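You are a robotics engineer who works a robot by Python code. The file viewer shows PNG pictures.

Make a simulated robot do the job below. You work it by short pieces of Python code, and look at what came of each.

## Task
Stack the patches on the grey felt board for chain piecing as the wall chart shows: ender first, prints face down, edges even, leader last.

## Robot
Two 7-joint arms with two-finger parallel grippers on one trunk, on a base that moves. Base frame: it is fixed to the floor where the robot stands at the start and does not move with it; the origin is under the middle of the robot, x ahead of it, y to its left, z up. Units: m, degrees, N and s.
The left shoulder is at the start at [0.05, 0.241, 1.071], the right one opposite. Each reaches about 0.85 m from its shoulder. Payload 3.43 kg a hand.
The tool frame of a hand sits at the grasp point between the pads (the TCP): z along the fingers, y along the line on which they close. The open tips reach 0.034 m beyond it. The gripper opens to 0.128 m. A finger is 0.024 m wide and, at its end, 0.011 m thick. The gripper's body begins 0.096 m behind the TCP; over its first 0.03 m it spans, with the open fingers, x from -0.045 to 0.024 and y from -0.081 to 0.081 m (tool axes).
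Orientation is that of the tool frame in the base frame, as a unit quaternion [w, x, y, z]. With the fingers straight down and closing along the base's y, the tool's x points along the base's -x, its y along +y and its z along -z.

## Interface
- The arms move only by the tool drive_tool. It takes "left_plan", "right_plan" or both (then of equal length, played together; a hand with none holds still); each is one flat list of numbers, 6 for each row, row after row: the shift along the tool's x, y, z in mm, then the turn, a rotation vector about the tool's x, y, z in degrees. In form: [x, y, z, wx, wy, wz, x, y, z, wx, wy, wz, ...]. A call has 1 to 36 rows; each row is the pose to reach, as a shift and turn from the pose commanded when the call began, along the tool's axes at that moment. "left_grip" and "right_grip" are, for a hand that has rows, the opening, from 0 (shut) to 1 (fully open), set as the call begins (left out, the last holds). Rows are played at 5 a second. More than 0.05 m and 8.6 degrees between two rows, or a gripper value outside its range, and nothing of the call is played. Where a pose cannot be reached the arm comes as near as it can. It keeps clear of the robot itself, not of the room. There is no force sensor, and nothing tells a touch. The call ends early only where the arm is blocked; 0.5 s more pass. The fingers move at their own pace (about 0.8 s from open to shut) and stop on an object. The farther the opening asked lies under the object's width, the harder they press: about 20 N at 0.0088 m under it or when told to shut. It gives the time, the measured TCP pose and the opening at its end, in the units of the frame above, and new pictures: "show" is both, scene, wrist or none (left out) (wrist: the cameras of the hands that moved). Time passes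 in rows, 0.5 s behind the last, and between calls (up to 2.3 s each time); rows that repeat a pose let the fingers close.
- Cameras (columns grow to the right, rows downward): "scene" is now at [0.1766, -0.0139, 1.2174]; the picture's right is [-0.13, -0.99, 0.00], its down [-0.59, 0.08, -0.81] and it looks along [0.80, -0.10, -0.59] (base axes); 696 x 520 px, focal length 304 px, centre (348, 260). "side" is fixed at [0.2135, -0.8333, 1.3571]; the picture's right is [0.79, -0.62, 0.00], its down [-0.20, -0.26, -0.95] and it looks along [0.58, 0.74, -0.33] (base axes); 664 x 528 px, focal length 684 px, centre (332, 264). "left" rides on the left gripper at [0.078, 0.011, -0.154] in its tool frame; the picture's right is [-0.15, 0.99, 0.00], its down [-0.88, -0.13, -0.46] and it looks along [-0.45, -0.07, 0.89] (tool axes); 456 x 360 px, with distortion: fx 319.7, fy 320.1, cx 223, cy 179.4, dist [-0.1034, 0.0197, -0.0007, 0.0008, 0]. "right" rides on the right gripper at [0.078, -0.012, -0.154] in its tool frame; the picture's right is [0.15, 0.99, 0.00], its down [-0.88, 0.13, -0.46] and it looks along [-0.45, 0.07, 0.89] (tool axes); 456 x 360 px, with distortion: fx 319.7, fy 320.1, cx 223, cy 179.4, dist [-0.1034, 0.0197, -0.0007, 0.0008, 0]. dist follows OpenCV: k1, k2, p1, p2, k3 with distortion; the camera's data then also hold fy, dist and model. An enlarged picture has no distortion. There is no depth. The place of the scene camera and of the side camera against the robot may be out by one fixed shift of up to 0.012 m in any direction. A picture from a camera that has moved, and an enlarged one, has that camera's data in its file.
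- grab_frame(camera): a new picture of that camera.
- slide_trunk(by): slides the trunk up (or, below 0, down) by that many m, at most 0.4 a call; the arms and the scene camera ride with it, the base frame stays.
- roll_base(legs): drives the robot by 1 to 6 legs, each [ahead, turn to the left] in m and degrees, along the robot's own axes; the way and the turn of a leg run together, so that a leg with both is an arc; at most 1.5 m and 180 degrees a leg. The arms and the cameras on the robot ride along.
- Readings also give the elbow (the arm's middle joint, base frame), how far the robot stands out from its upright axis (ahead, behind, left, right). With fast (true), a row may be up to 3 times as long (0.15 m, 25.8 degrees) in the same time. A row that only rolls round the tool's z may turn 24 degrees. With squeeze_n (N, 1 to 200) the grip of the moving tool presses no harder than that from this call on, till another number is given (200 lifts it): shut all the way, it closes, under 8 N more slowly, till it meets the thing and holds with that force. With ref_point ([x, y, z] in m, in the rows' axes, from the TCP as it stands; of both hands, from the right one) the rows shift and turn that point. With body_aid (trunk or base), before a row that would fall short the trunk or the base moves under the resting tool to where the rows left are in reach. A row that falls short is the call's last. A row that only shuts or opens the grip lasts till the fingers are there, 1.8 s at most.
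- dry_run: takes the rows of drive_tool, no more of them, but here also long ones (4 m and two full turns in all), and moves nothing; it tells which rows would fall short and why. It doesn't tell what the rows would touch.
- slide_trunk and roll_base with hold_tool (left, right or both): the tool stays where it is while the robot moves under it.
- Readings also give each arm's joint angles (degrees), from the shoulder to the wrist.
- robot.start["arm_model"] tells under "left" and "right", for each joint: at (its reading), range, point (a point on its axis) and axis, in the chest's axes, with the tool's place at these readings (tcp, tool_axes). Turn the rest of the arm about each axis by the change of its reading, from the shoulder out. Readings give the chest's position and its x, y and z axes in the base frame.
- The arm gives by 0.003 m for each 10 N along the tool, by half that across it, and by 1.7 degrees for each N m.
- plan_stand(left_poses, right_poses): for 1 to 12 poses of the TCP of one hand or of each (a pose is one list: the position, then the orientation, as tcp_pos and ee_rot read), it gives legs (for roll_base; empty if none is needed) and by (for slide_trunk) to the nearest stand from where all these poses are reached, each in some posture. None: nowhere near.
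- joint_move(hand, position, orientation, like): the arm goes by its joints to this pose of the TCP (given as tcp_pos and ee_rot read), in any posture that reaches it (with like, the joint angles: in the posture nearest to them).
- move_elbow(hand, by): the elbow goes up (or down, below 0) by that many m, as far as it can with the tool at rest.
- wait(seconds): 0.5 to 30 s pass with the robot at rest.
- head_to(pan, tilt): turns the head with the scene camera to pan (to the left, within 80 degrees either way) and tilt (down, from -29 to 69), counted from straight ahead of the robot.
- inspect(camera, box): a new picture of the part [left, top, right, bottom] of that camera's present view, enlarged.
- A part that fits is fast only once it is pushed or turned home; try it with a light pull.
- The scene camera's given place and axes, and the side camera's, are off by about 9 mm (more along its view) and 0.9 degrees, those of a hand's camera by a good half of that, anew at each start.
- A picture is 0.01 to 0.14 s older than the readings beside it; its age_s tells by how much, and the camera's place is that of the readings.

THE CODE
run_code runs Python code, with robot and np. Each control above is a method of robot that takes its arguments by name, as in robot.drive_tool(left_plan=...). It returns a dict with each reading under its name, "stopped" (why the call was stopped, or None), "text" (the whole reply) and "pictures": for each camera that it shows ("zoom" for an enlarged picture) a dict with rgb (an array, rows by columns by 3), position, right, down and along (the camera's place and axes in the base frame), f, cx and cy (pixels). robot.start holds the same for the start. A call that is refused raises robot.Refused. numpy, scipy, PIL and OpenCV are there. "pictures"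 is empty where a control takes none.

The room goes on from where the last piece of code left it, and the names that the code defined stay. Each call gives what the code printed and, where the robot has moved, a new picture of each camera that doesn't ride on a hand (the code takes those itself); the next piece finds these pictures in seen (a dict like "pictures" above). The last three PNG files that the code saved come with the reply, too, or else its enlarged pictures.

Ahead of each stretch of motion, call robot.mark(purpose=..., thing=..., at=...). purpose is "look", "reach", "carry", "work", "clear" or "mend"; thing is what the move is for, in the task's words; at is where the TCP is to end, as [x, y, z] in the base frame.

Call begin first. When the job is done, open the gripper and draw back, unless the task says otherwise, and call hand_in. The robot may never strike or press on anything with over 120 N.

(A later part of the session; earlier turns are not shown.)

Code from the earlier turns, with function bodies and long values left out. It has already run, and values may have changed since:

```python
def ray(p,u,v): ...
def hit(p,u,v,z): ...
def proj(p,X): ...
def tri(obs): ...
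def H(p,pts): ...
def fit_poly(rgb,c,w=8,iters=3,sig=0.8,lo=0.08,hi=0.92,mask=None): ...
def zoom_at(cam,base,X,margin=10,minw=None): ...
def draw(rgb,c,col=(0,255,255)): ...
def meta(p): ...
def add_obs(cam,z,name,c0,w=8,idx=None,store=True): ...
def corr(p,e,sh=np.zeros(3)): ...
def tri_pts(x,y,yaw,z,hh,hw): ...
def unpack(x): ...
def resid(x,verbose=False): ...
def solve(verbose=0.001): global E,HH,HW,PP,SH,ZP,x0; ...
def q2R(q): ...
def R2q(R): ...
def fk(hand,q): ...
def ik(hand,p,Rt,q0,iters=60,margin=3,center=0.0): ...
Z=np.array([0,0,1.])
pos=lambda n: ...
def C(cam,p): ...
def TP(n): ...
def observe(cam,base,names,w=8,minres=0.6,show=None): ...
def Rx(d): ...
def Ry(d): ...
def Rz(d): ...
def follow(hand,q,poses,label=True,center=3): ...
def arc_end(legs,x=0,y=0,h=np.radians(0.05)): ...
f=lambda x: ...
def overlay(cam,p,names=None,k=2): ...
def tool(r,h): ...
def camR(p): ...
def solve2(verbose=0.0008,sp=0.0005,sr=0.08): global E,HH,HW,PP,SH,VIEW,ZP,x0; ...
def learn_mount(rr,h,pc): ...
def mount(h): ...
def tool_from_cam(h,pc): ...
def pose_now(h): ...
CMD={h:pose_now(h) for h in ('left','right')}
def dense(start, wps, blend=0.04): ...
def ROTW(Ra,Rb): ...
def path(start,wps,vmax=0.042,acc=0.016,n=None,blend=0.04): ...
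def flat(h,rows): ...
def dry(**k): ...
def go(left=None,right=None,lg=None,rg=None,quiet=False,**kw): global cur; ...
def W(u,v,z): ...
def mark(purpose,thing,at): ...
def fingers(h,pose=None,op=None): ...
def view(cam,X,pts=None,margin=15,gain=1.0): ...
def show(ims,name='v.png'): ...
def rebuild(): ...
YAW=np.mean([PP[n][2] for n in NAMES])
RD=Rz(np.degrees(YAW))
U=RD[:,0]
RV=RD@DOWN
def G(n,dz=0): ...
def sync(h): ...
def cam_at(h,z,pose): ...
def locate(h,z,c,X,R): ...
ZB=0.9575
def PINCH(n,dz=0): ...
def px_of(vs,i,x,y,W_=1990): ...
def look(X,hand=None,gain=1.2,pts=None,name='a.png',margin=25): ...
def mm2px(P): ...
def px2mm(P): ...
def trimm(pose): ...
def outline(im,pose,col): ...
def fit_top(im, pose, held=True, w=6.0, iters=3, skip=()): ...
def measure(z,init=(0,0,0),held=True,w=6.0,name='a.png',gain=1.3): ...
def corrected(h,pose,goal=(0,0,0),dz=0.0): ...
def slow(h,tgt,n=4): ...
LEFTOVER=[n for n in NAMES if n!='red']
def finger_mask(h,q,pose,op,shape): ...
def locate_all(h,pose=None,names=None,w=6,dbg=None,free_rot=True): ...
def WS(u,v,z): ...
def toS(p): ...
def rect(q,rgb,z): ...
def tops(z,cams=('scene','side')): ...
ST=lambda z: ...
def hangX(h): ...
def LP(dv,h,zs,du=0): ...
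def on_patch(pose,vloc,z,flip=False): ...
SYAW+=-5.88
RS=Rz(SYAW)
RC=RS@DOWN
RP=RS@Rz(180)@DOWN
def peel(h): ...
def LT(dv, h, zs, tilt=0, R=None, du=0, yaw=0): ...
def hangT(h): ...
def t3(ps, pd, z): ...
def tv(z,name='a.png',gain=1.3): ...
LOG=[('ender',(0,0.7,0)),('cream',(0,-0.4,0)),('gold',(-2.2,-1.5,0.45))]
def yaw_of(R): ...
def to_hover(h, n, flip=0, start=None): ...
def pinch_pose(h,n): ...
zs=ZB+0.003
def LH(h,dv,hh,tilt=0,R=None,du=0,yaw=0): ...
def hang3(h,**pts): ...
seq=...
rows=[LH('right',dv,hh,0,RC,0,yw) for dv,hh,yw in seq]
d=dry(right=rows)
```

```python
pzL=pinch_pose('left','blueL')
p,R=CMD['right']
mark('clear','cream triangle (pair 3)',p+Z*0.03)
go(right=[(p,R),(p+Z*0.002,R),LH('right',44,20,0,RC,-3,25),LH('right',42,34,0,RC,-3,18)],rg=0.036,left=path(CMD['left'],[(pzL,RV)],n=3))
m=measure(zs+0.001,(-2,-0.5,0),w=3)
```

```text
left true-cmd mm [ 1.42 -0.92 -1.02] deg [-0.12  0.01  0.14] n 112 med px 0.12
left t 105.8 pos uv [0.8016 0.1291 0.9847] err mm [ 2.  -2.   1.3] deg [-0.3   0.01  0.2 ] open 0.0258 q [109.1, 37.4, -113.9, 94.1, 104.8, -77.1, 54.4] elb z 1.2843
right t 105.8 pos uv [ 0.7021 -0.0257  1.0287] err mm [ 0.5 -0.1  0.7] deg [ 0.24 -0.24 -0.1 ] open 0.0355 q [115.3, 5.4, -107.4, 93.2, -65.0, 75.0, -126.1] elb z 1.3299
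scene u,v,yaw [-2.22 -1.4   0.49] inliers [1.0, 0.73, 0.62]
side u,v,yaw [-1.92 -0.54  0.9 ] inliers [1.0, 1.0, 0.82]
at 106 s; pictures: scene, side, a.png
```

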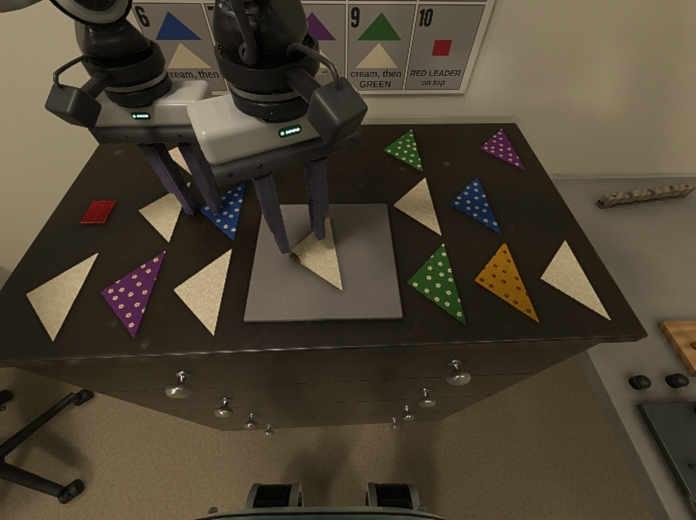

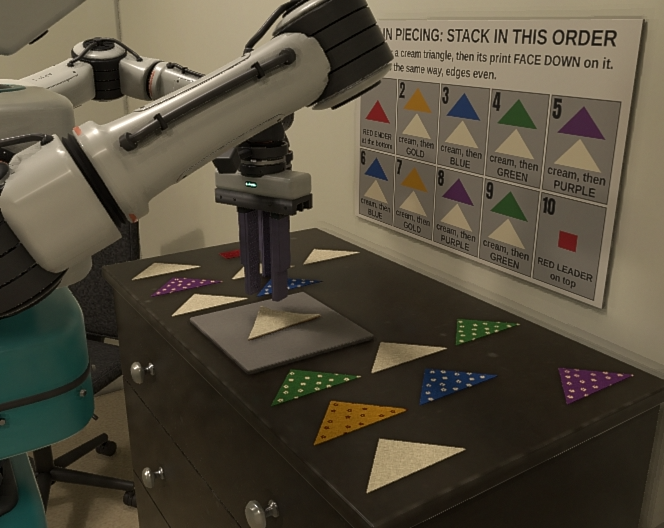

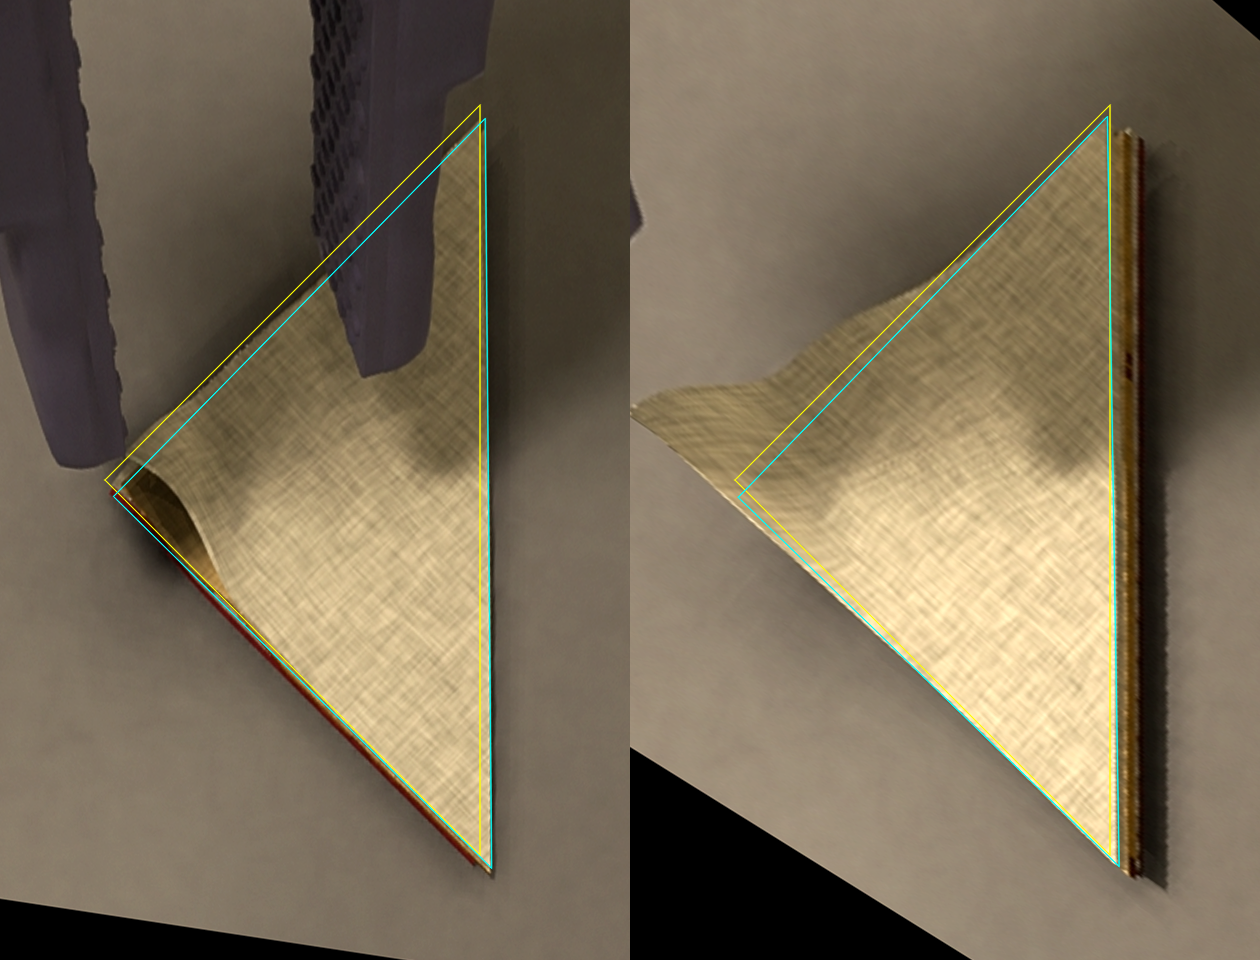

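```python
LOG.append(('cream',(-2.3,-1.2,0.7))); zs=ZB+0.004
PEEL=[(0,4),(-2,13),(-7,24),(-14,35),(-21,47),(-27,60),(-31,74),(-33,88)]
def carry_print(h,sgn):
    rows=peel(h); e=rows[-1]; dy=SYAW-np.degrees(YAW)+180*sgn
    end=LH(h,-28,72,35,RP,du=0); far=(e[0]@RD)[0]>0.88
    zc=zs+0.034+0.092
    m1=e[0]-U*(0.07 if far else 0.0)+(end[0]-e[0])*(0 if far else 0.08); m1[2]=zc
    m3=LH(h,-30,90,30,RP,yaw=-sgn*16); m2=(m1+m3[0])/2; m2[2]=zc
    return rows+path(e,[(m1,Rz(sgn*14)@RV,0.04),(m2,RS@Rx(-12)@RS.T@Rz(dy/2)@RV,0.04),(m3[0],m3[1],0.04),end],vmax=0.047,acc=0.025)
rr=to_hover('right','greenR3'); d=dry(right=rr)
mark('reach','blue print (pair 3)',pzL)
go(left=[(pzL,RV)],right=rr,lg=0.0,rg=0.026); LEFTOVER.remove('blueL')
rows=carry_print('left',-1); print(len(rows)); d=dry(left=rows)
if 'every row' in d['text']:
    mark('carry','blue print (pair 3)',LH('left',42,13,10,RP)[0])
    go(left=rows)
    vs=look(hangT('left'),'left',margin=10,name='a.png')
```

```text
every row is in reach
left t 108.8 pos uv [0.8021 0.1293 0.9846] err mm [ 2.6 -1.9  1.2] deg [ 0.13 -0.19  0.24] open 0.0015 q [109.1, 37.1, -114.1, 94.1, 104.4, -77.0, 54.7] elb z 1.2856
right t 108.8 pos uv [ 0.9421 -0.1699  0.9945] err mm [1.2 0.2 0.9] deg [ 0.32  0.02 -0.11] open 0.0257 q [94.5, -8.5, -114.0, 10.6, -64.7, 89.9, -164.0] elb z 1.2229
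32
every row is in reach
left t 115.7 pos uv [ 0.7131 -0.075   1.0608] err mm [ 3.7 -1.8 -2.1] deg [-0.08 -0.1  -0.02] open 0.0015 q [94.7, 36.6, -86.4, 114.7, 98.0, -59.1, -93.3] elb z 1.2289
at 116 s; pictures: scene, side, a.png
```

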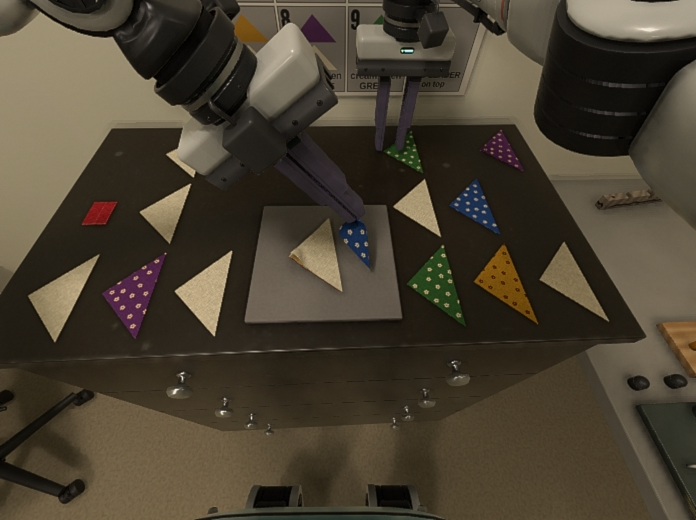

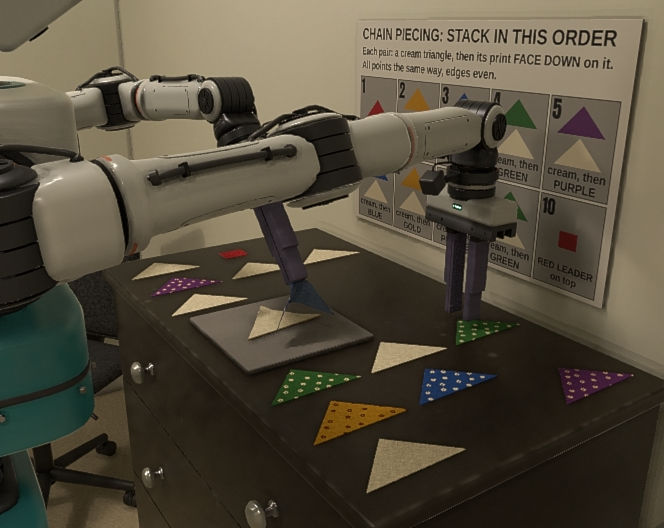

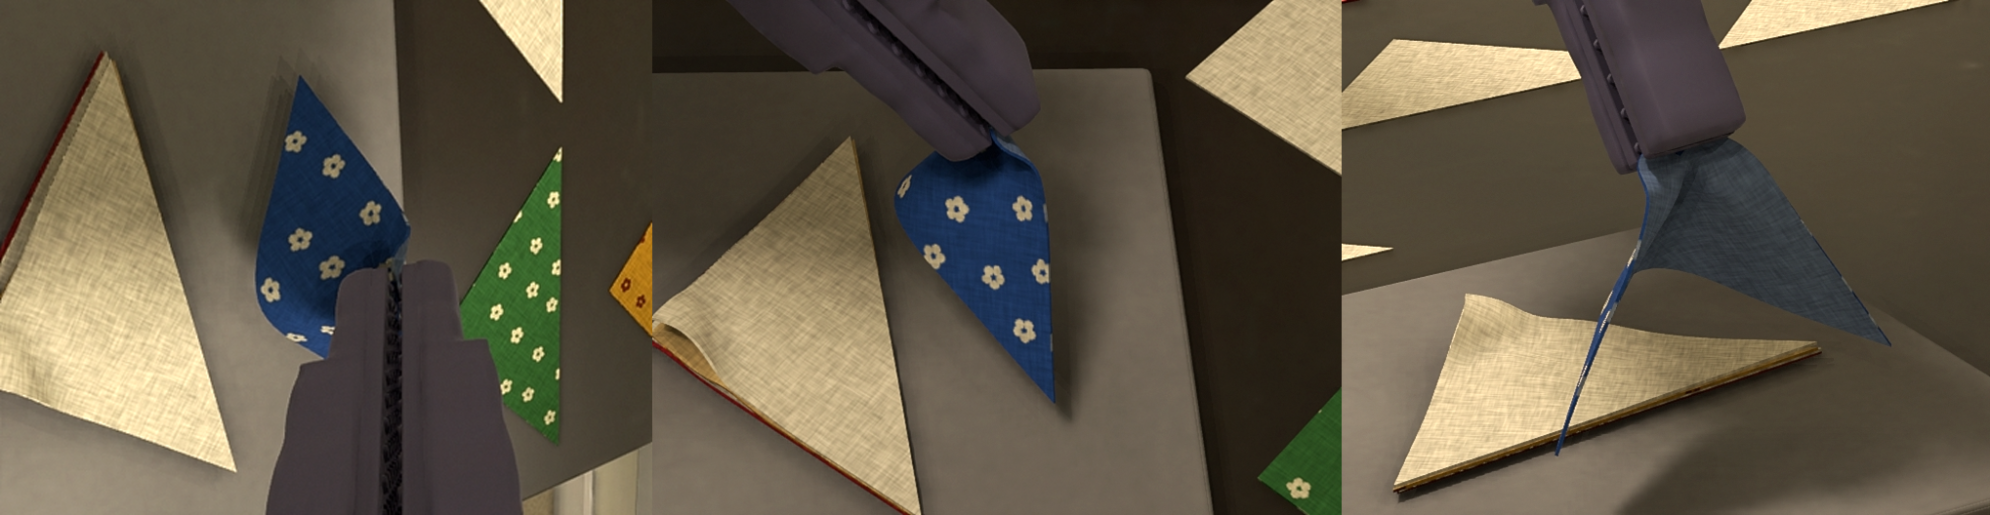

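```python
hang3('left',near={'s':(1055,403),'d':(1557,456)},far={'h':(300,75),'d':(1891,346)},prow={'s':(895,205),'d':(1635,268)})
def lay_print(h,du0,du1,dv_end=35,yaw=0):
    seq=((-29,66,35),(-27,59,35),(-21,52,35),(-13,46,34),(-4,40,32),(5,34,29),(14,28,25),(22,23,21),(29,19,16),(33,16,12),(35,15,10))
    return [LH(h,dv+(dv_end-35)*i/10,hh,t,RP,du0*min(1,(i+1)/2)+(du1-du0)*max(0,i-4)/6,yaw*i/10) for i,(dv,hh,t) in enumerate(seq)]
go(left=lay_print('left',3,1,35,3))
tv(zs+0.001,gain=1.6)
```

```text
near [-45.1  -9.4 -57.8] dist 74 res [0.5 0.5]
far [ 48.2 -14.2 -55.5] dist 75 res [0.3 0.3]
prow [  1.8  22.9 -35. ] dist 42 res [0.4 0.4]
left t 120.6 pos uv [ 0.7067 -0.0248  1.0109] err mm [ 2.1 -0.7 -0.6] deg [ 0.02 -0.18 -0.04] open 0.0015 q [101.6, 28.0, -96.4, 109.9, 98.7, -75.7, -87.2] elb z 1.2611
at 121 s; pictures: scene, side, a.png
```

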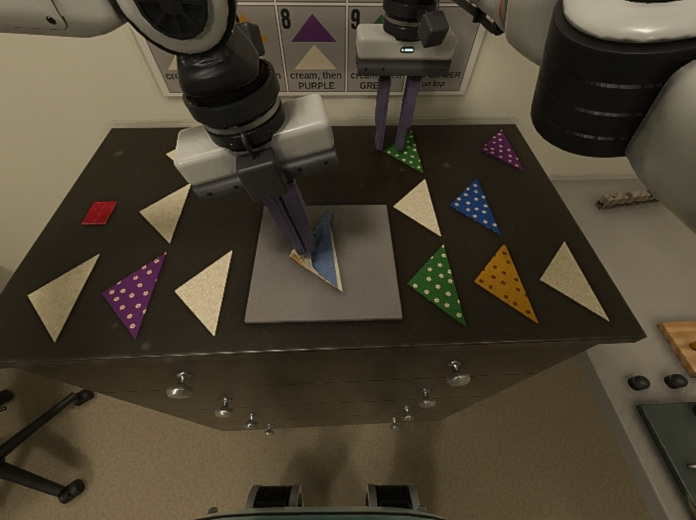

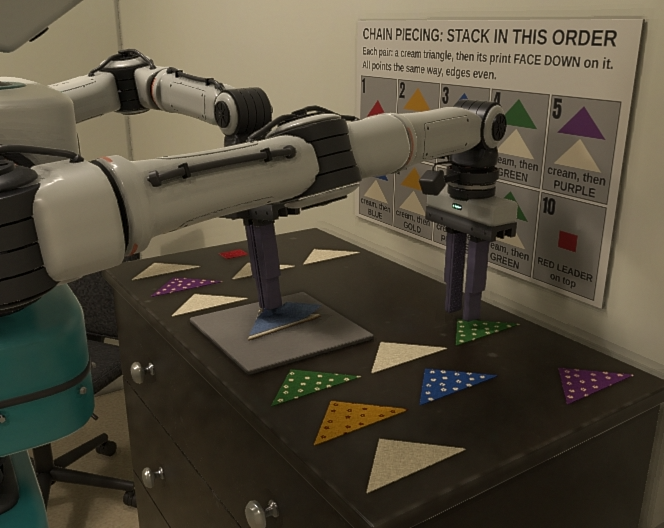

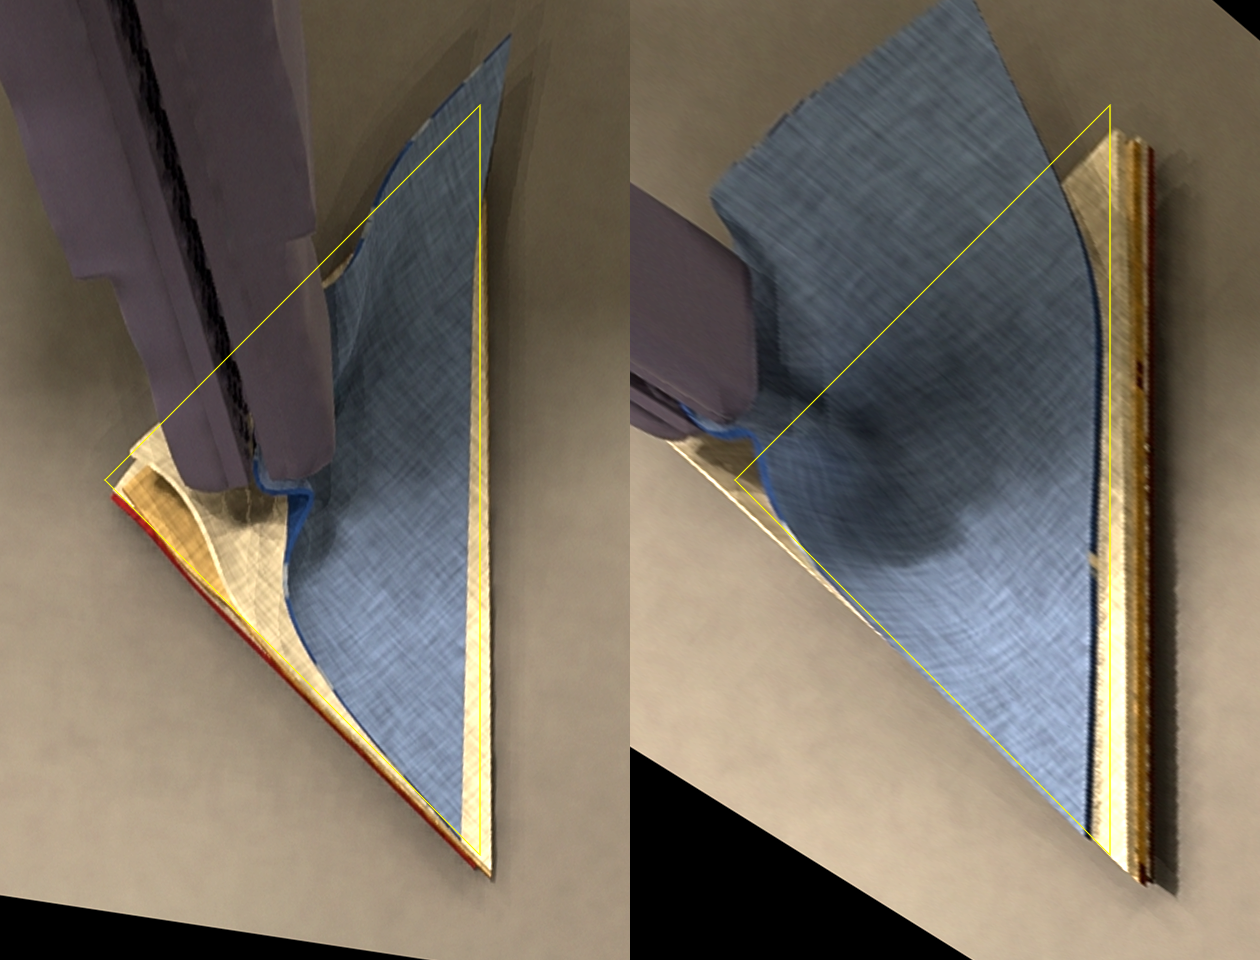

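```python
go(left=path(CMD['left'],[LH('left',34.5,14,10,RP,-4.5,-13)],n=5))
tv(zs+0.001,gain=1.6)
```

```text
left t 122.0 pos uv [ 0.7016 -0.0266  1.0098] err mm [ 0.8 -1.4 -0.7] deg [-0.17 -0.12  0.09] open 0.0015 q [99.6, 27.8, -94.7, 108.3, 100.3, -77.3, -104.5] elb z 1.2514
at 122 s; pictures: scene, side, a.png
```

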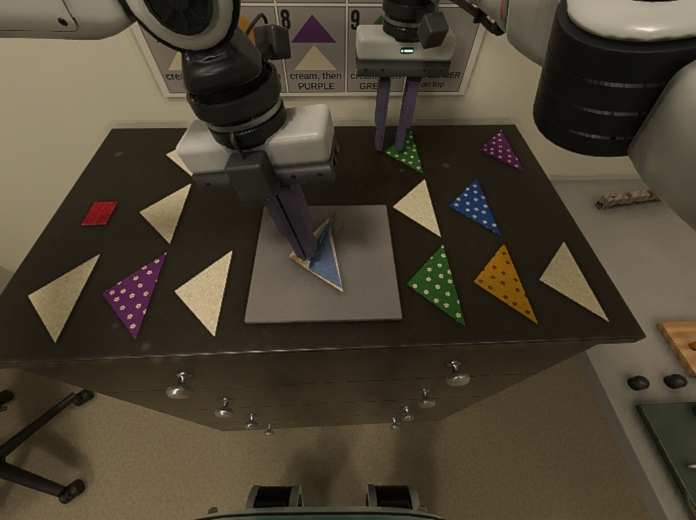

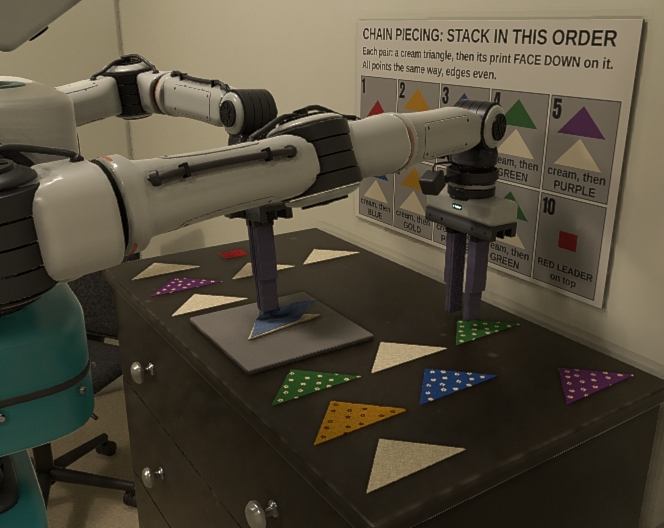

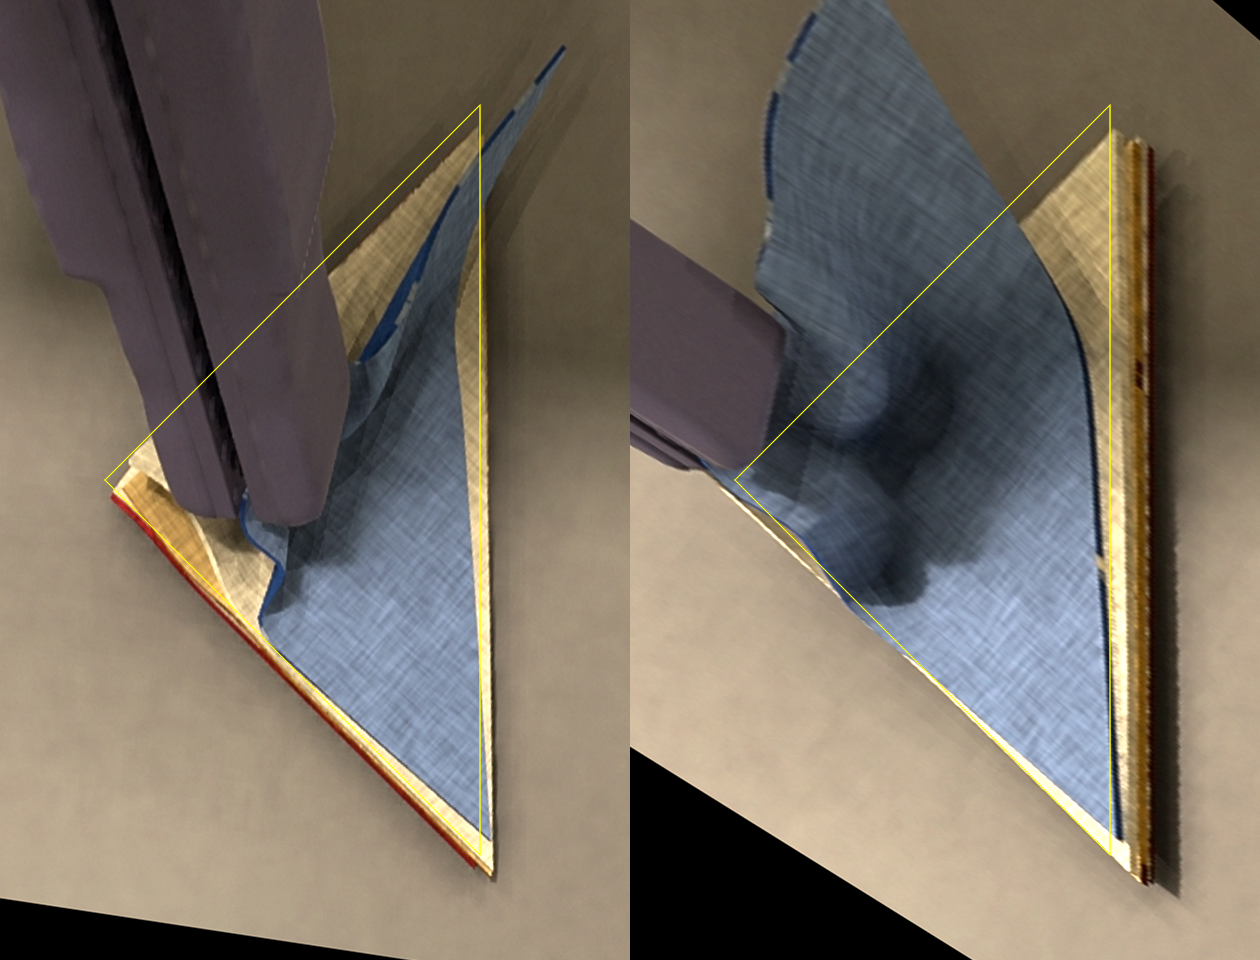

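```python
go(left=path(CMD['left'],[LH('left',35,14,10,RP,-2.5,8)],n=5))
tv(zs+0.001,gain=1.6)
```

```text
left t 123.6 pos uv [ 0.7027 -0.0268  1.0085] err mm [ 2.1 -2.2 -2. ] deg [ 0.06 -0.18 -0.04] open 0.0015 q [101.0, 27.8, -95.7, 111.2, 97.0, -76.1, -80.4] elb z 1.2616
at 124 s; pictures: scene, side, a.png
```

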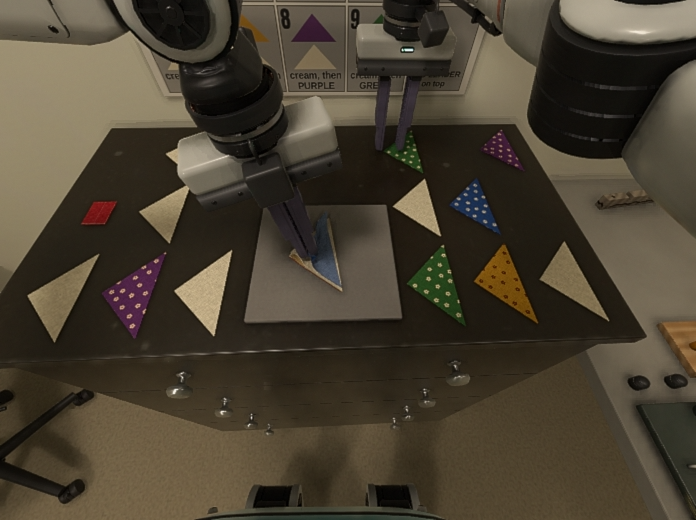

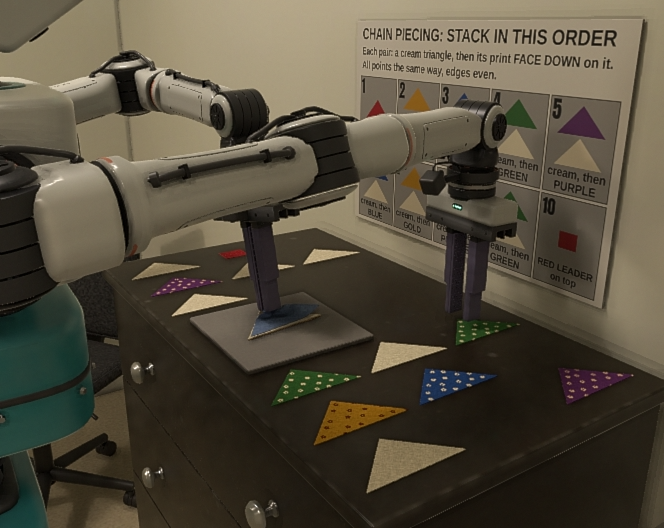

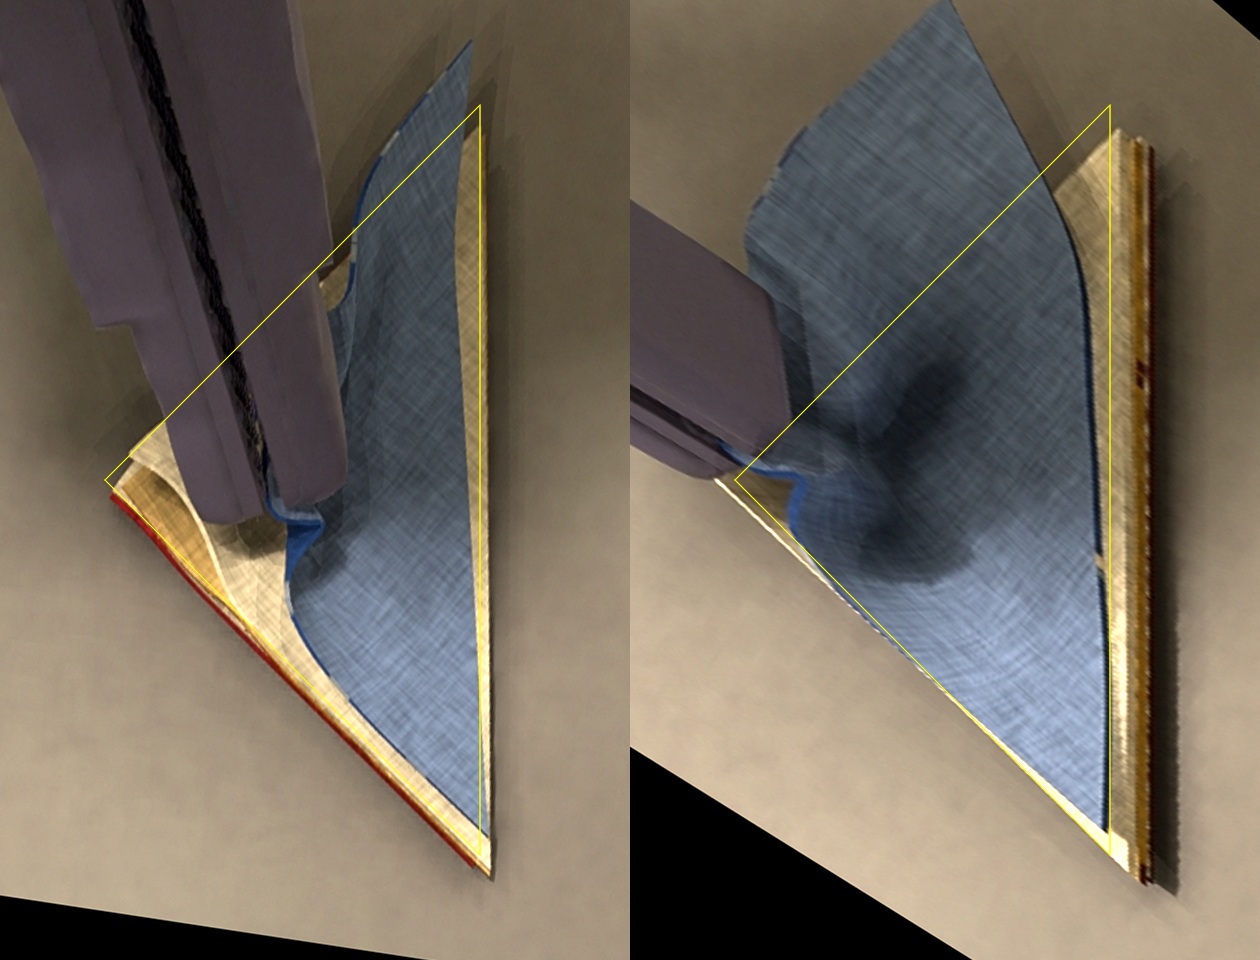

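```python
mark('mend','blue print (pair 3)',LH('left',37,14,10,RP)[0])
back=[LH('left',dv,hh,t,RP,du,yw) for dv,hh,t,du,yw in ((32,18,12,-1.5,6),(25,24,17,-0.5,4),(15,31,23,0,2),(4,38,28,0,0),(-8,45,32,0,0),(-18,51,34,0,0),(-24,54,35,-0.3,0))]
fwd=[LH('left',dv,hh,t,RP,du,yw) for dv,hh,t,du,yw in ((-23,51,35,-0.5,0),(-17,46,34,-0.5,0),(-9,40,32,-0.5,0),(1,34,29,-0.5,0),(11,28,25,-0.5,1),(20,23,21,-0.5,2),(28,19,16,-0.5,3),(33,16,12,-0.5,3),(36,15,10,-0.5,3))]
go(left=back+fwd)
tv(zs+0.001,gain=1.6)
```

```text
left t 127.3 pos uv [ 0.7039 -0.0237  1.0103] err mm [ 0.9 -0.4 -1.2] deg [-0.   -0.03  0.19] open 0.0015 q [100.9, 28.1, -95.7, 110.1, 98.2, -76.3, -86.6] elb z 1.2628
at 127 s; pictures: scene, side, a.png
```

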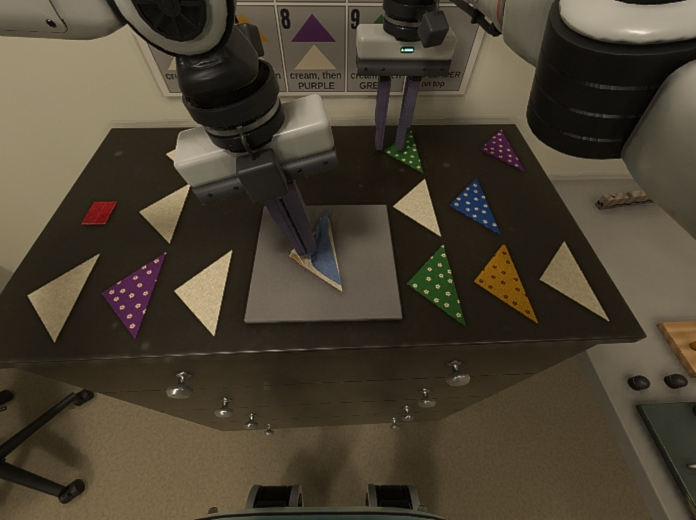

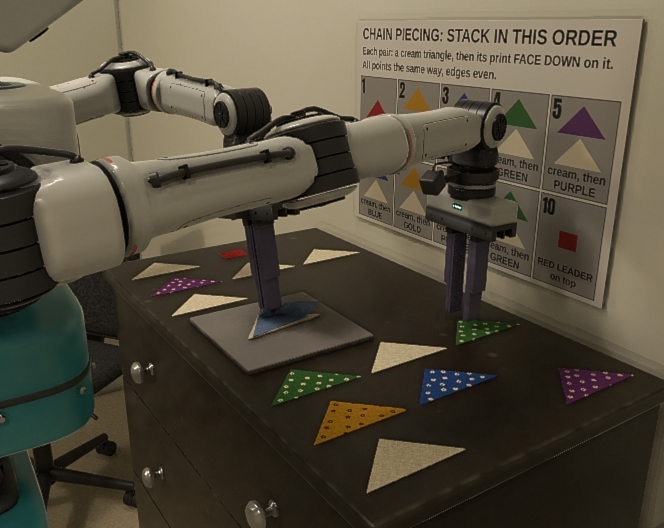

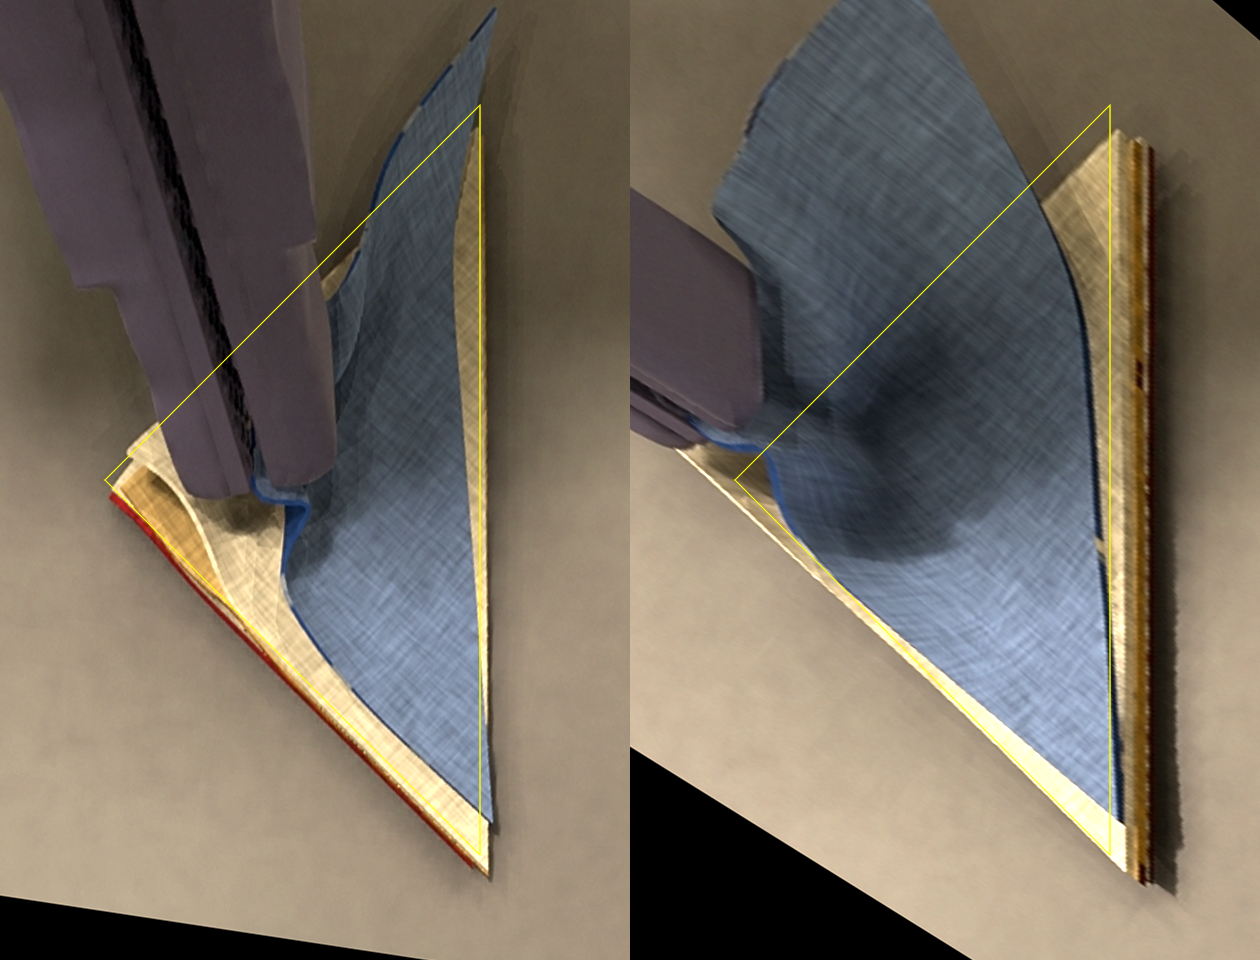

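```python
back=[LH('left',dv,hh,t,RP,du,yw) for dv,hh,t,du,yw in ((32,18,12,-0.5,3),(24,25,17,-1,2),(13,33,23,-1.5,1),(0,42,28,-2,0),(-14,52,32,-2.5,0),(-27,62,34,-3,0),(-37,69,35,-3,0),(-42,72,35,-3,0))]
go(left=back)
vs=look(hangT('left'),'left',margin=10,name='b.png',gain=1.5)
m=measure(zs,(-2.3,-1.2,0.7),w=3)
```

```text
left t 129.3 pos uv [ 0.7087 -0.0893  1.0626] err mm [ 0.7 -1.8 -0.2] deg [0.02 0.07 0.07] open 0.0015 q [95.5, 33.8, -87.3, 113.6, 97.3, -58.5, -91.2] elb z 1.2349
scene u,v,yaw [-1.44 -1.44  0.48] inliers [1.0, 0.17, 1.0]
side u,v,yaw [-1.94 -0.67  0.61] inliers [0.98, 1.0, 0.74]
at 131 s; pictures: scene, side, b.png, a.png
```

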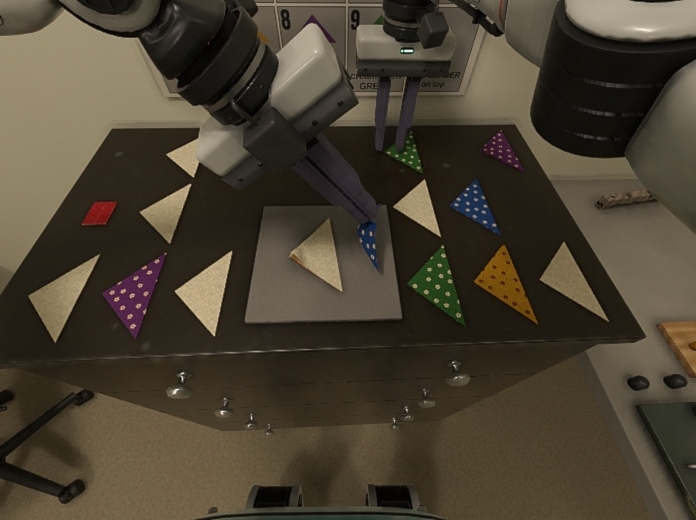

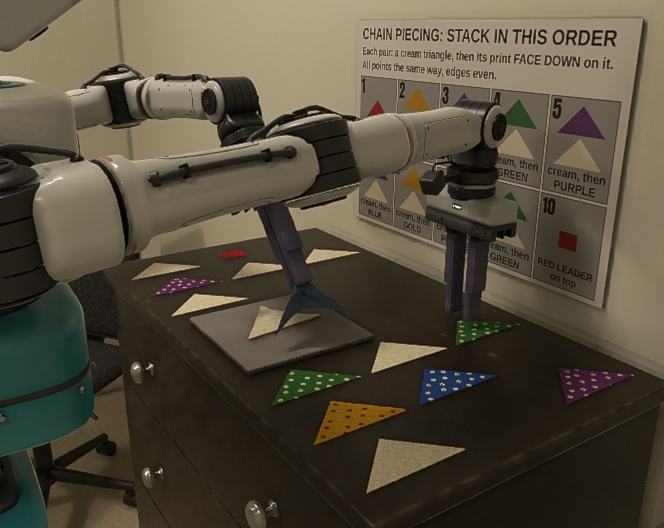

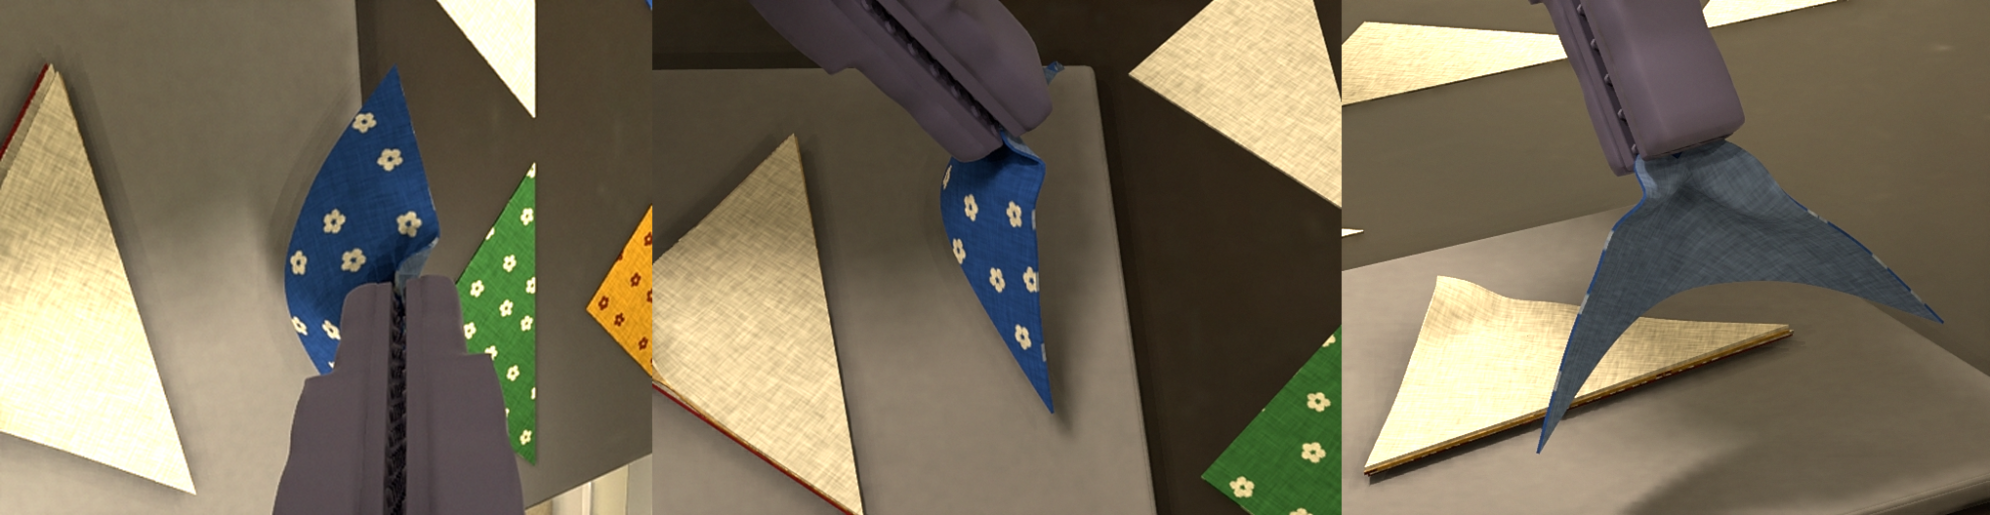

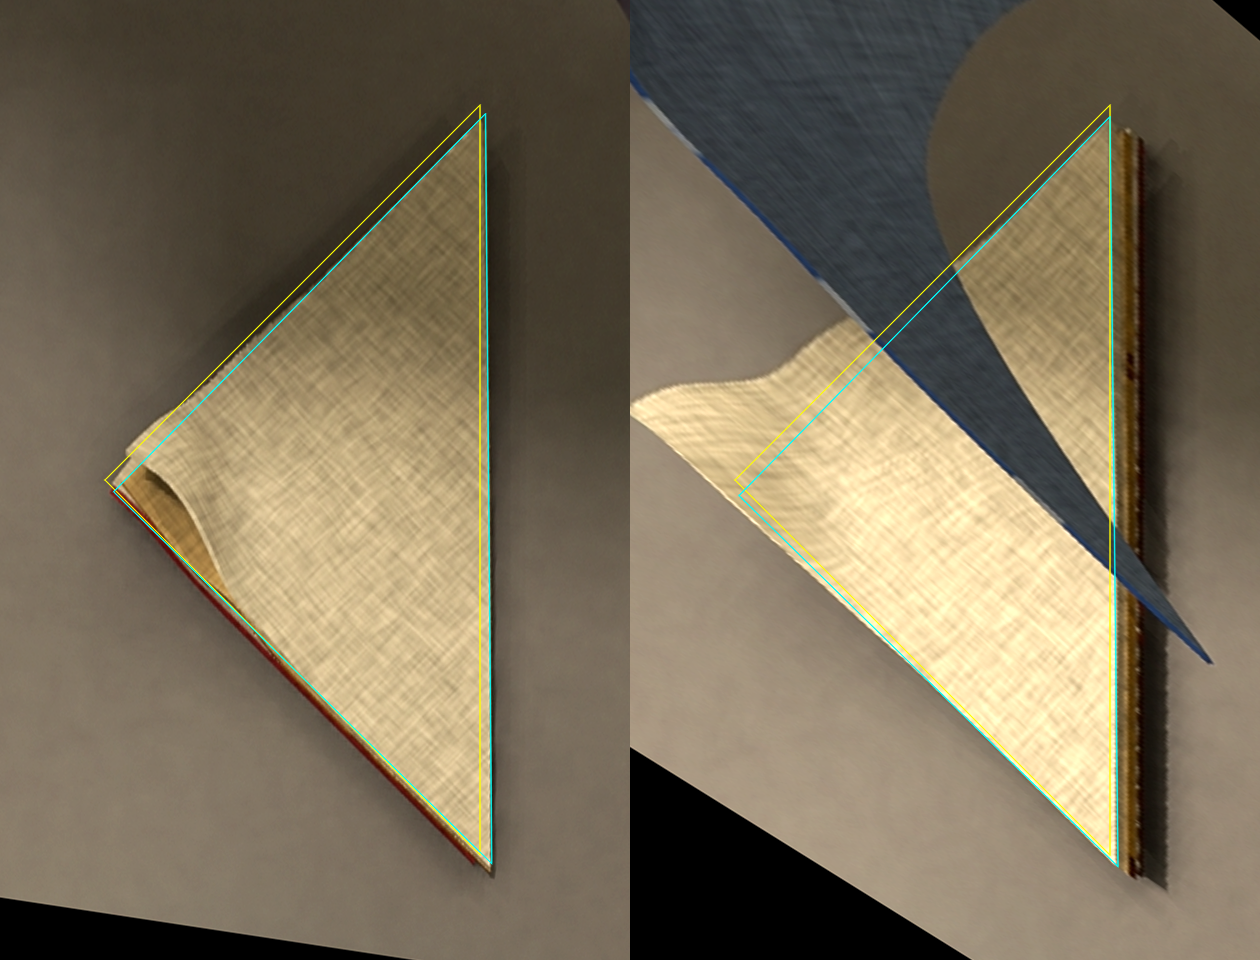

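```python
hang3('left',near={'s':(1053,414),'d':(1539,454)},far={'h':(394,66),'d':(1943,323),'s':(1064,64)},prow={'s':(941,205),'h':(285,275)})
```

```text
near [-48.3  -7.6 -55.6] dist 74 res [0.9 0.9]
far [ 49.9 -31.9 -42.1] dist 73 res [2.4 1.7 1.3]
prow [  7.4   9.6 -42.3] dist 44 res [0.8 0.8]
at 131 s; pictures: none, as the robot has not moved
```

```python
seq=((-45,67,35,-5,5),(-45,59,35,-6.5,10),(-40,51,35,-6.5,10),(-33,44,34,-6.5,10),(-25,37,32,-6,9),(-15,32,29,-5.5,8),(-4,27,25,-4.5,7),(7,22,21,-3.5,6),(16,19,17,-2.5,5),(23,16,13,-2,4),(26,15,11,-1.5,4))
go(left=[LH('left',dv,hh,t,RP,du,yw) for dv,hh,t,du,yw in seq])
tv(zs+0.001,gain=1.6)
```

```text
left t 133.3 pos uv [ 0.7037 -0.0333  1.0106] err mm [ 0.8 -0.5 -0.8] deg [0.18 0.08 0.16] open 0.0015 q [101.1, 27.1, -95.7, 109.8, 98.3, -75.3, -85.1] elb z 1.2608
at 133 s; pictures: scene, side, a.png
```

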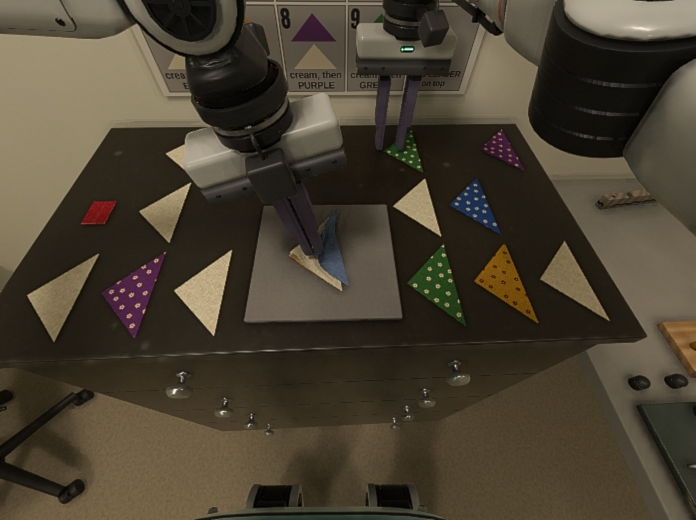

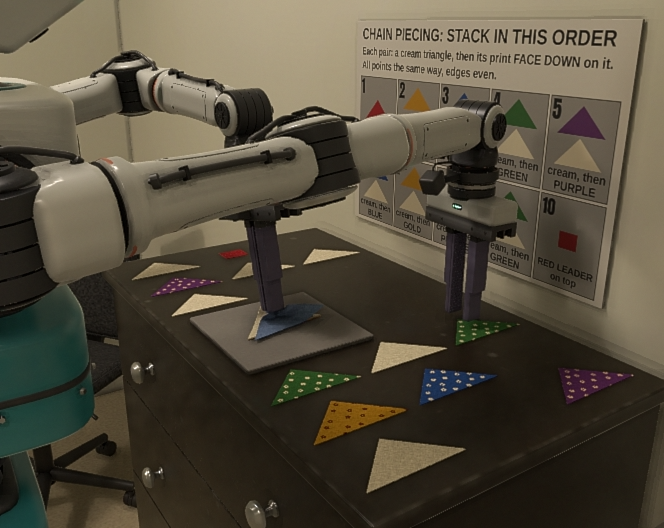

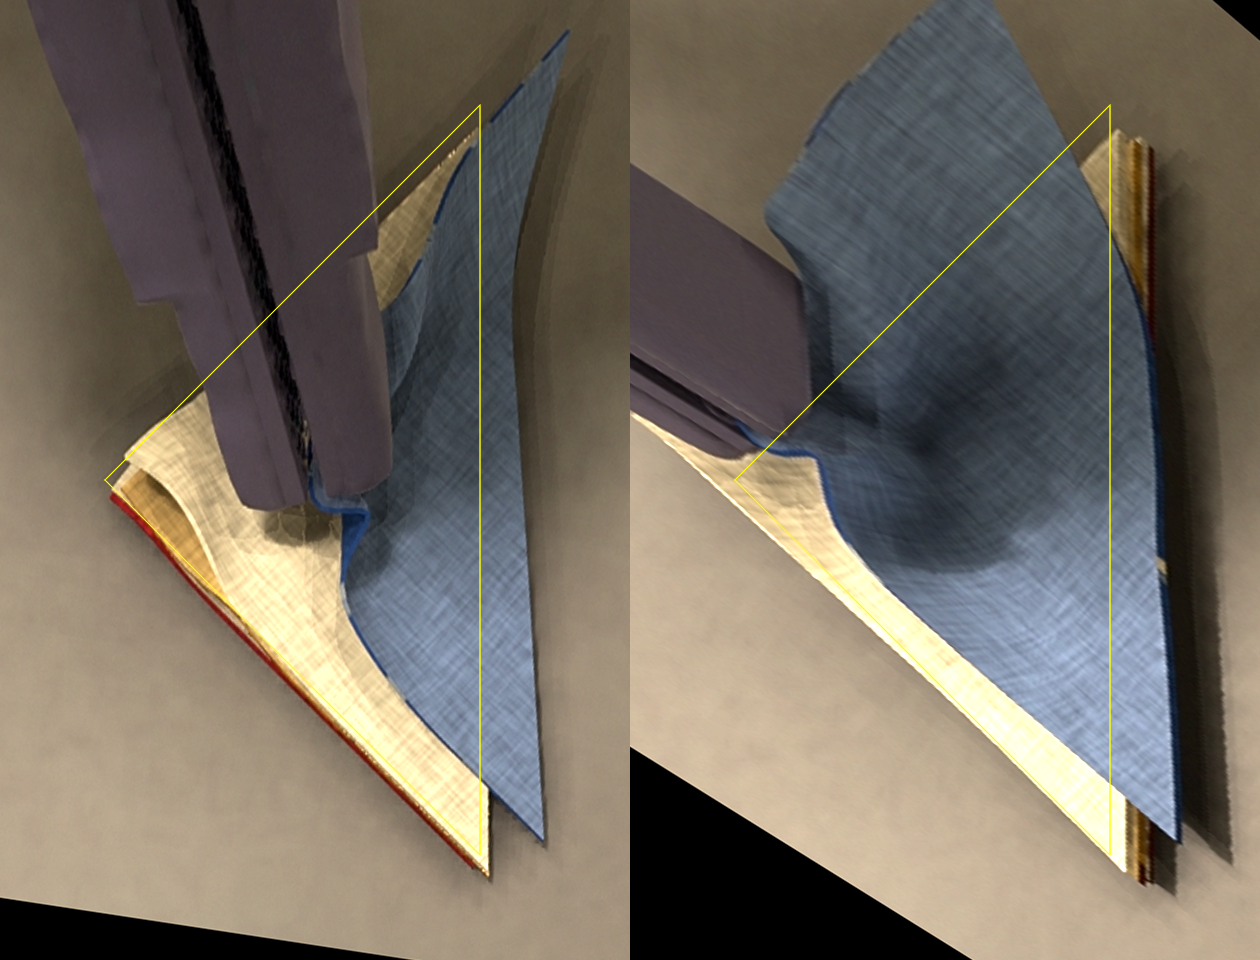

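```python
go(left=[LH('left',dv,14.5,10,RP,du,yw) for dv,du,yw in ((26.5,-4.5,7),(28,-8,10),(30,-10,12),(32,-9,11),(33.5,-5.5,8),(34.2,-2.5,6),(34.5,-1.3,5))])
tv(zs+0.001,gain=1.6)
```

```text
left t 135.2 pos uv [ 0.7051 -0.0259  1.0092] err mm [ 2.9 -1.  -1.8] deg [ 0.03 -0.28  0.19] open 0.0015 q [102.0, 27.8, -96.7, 110.6, 98.3, -75.3, -84.0] elb z 1.2634
at 135 s; pictures: scene, side, a.png
```

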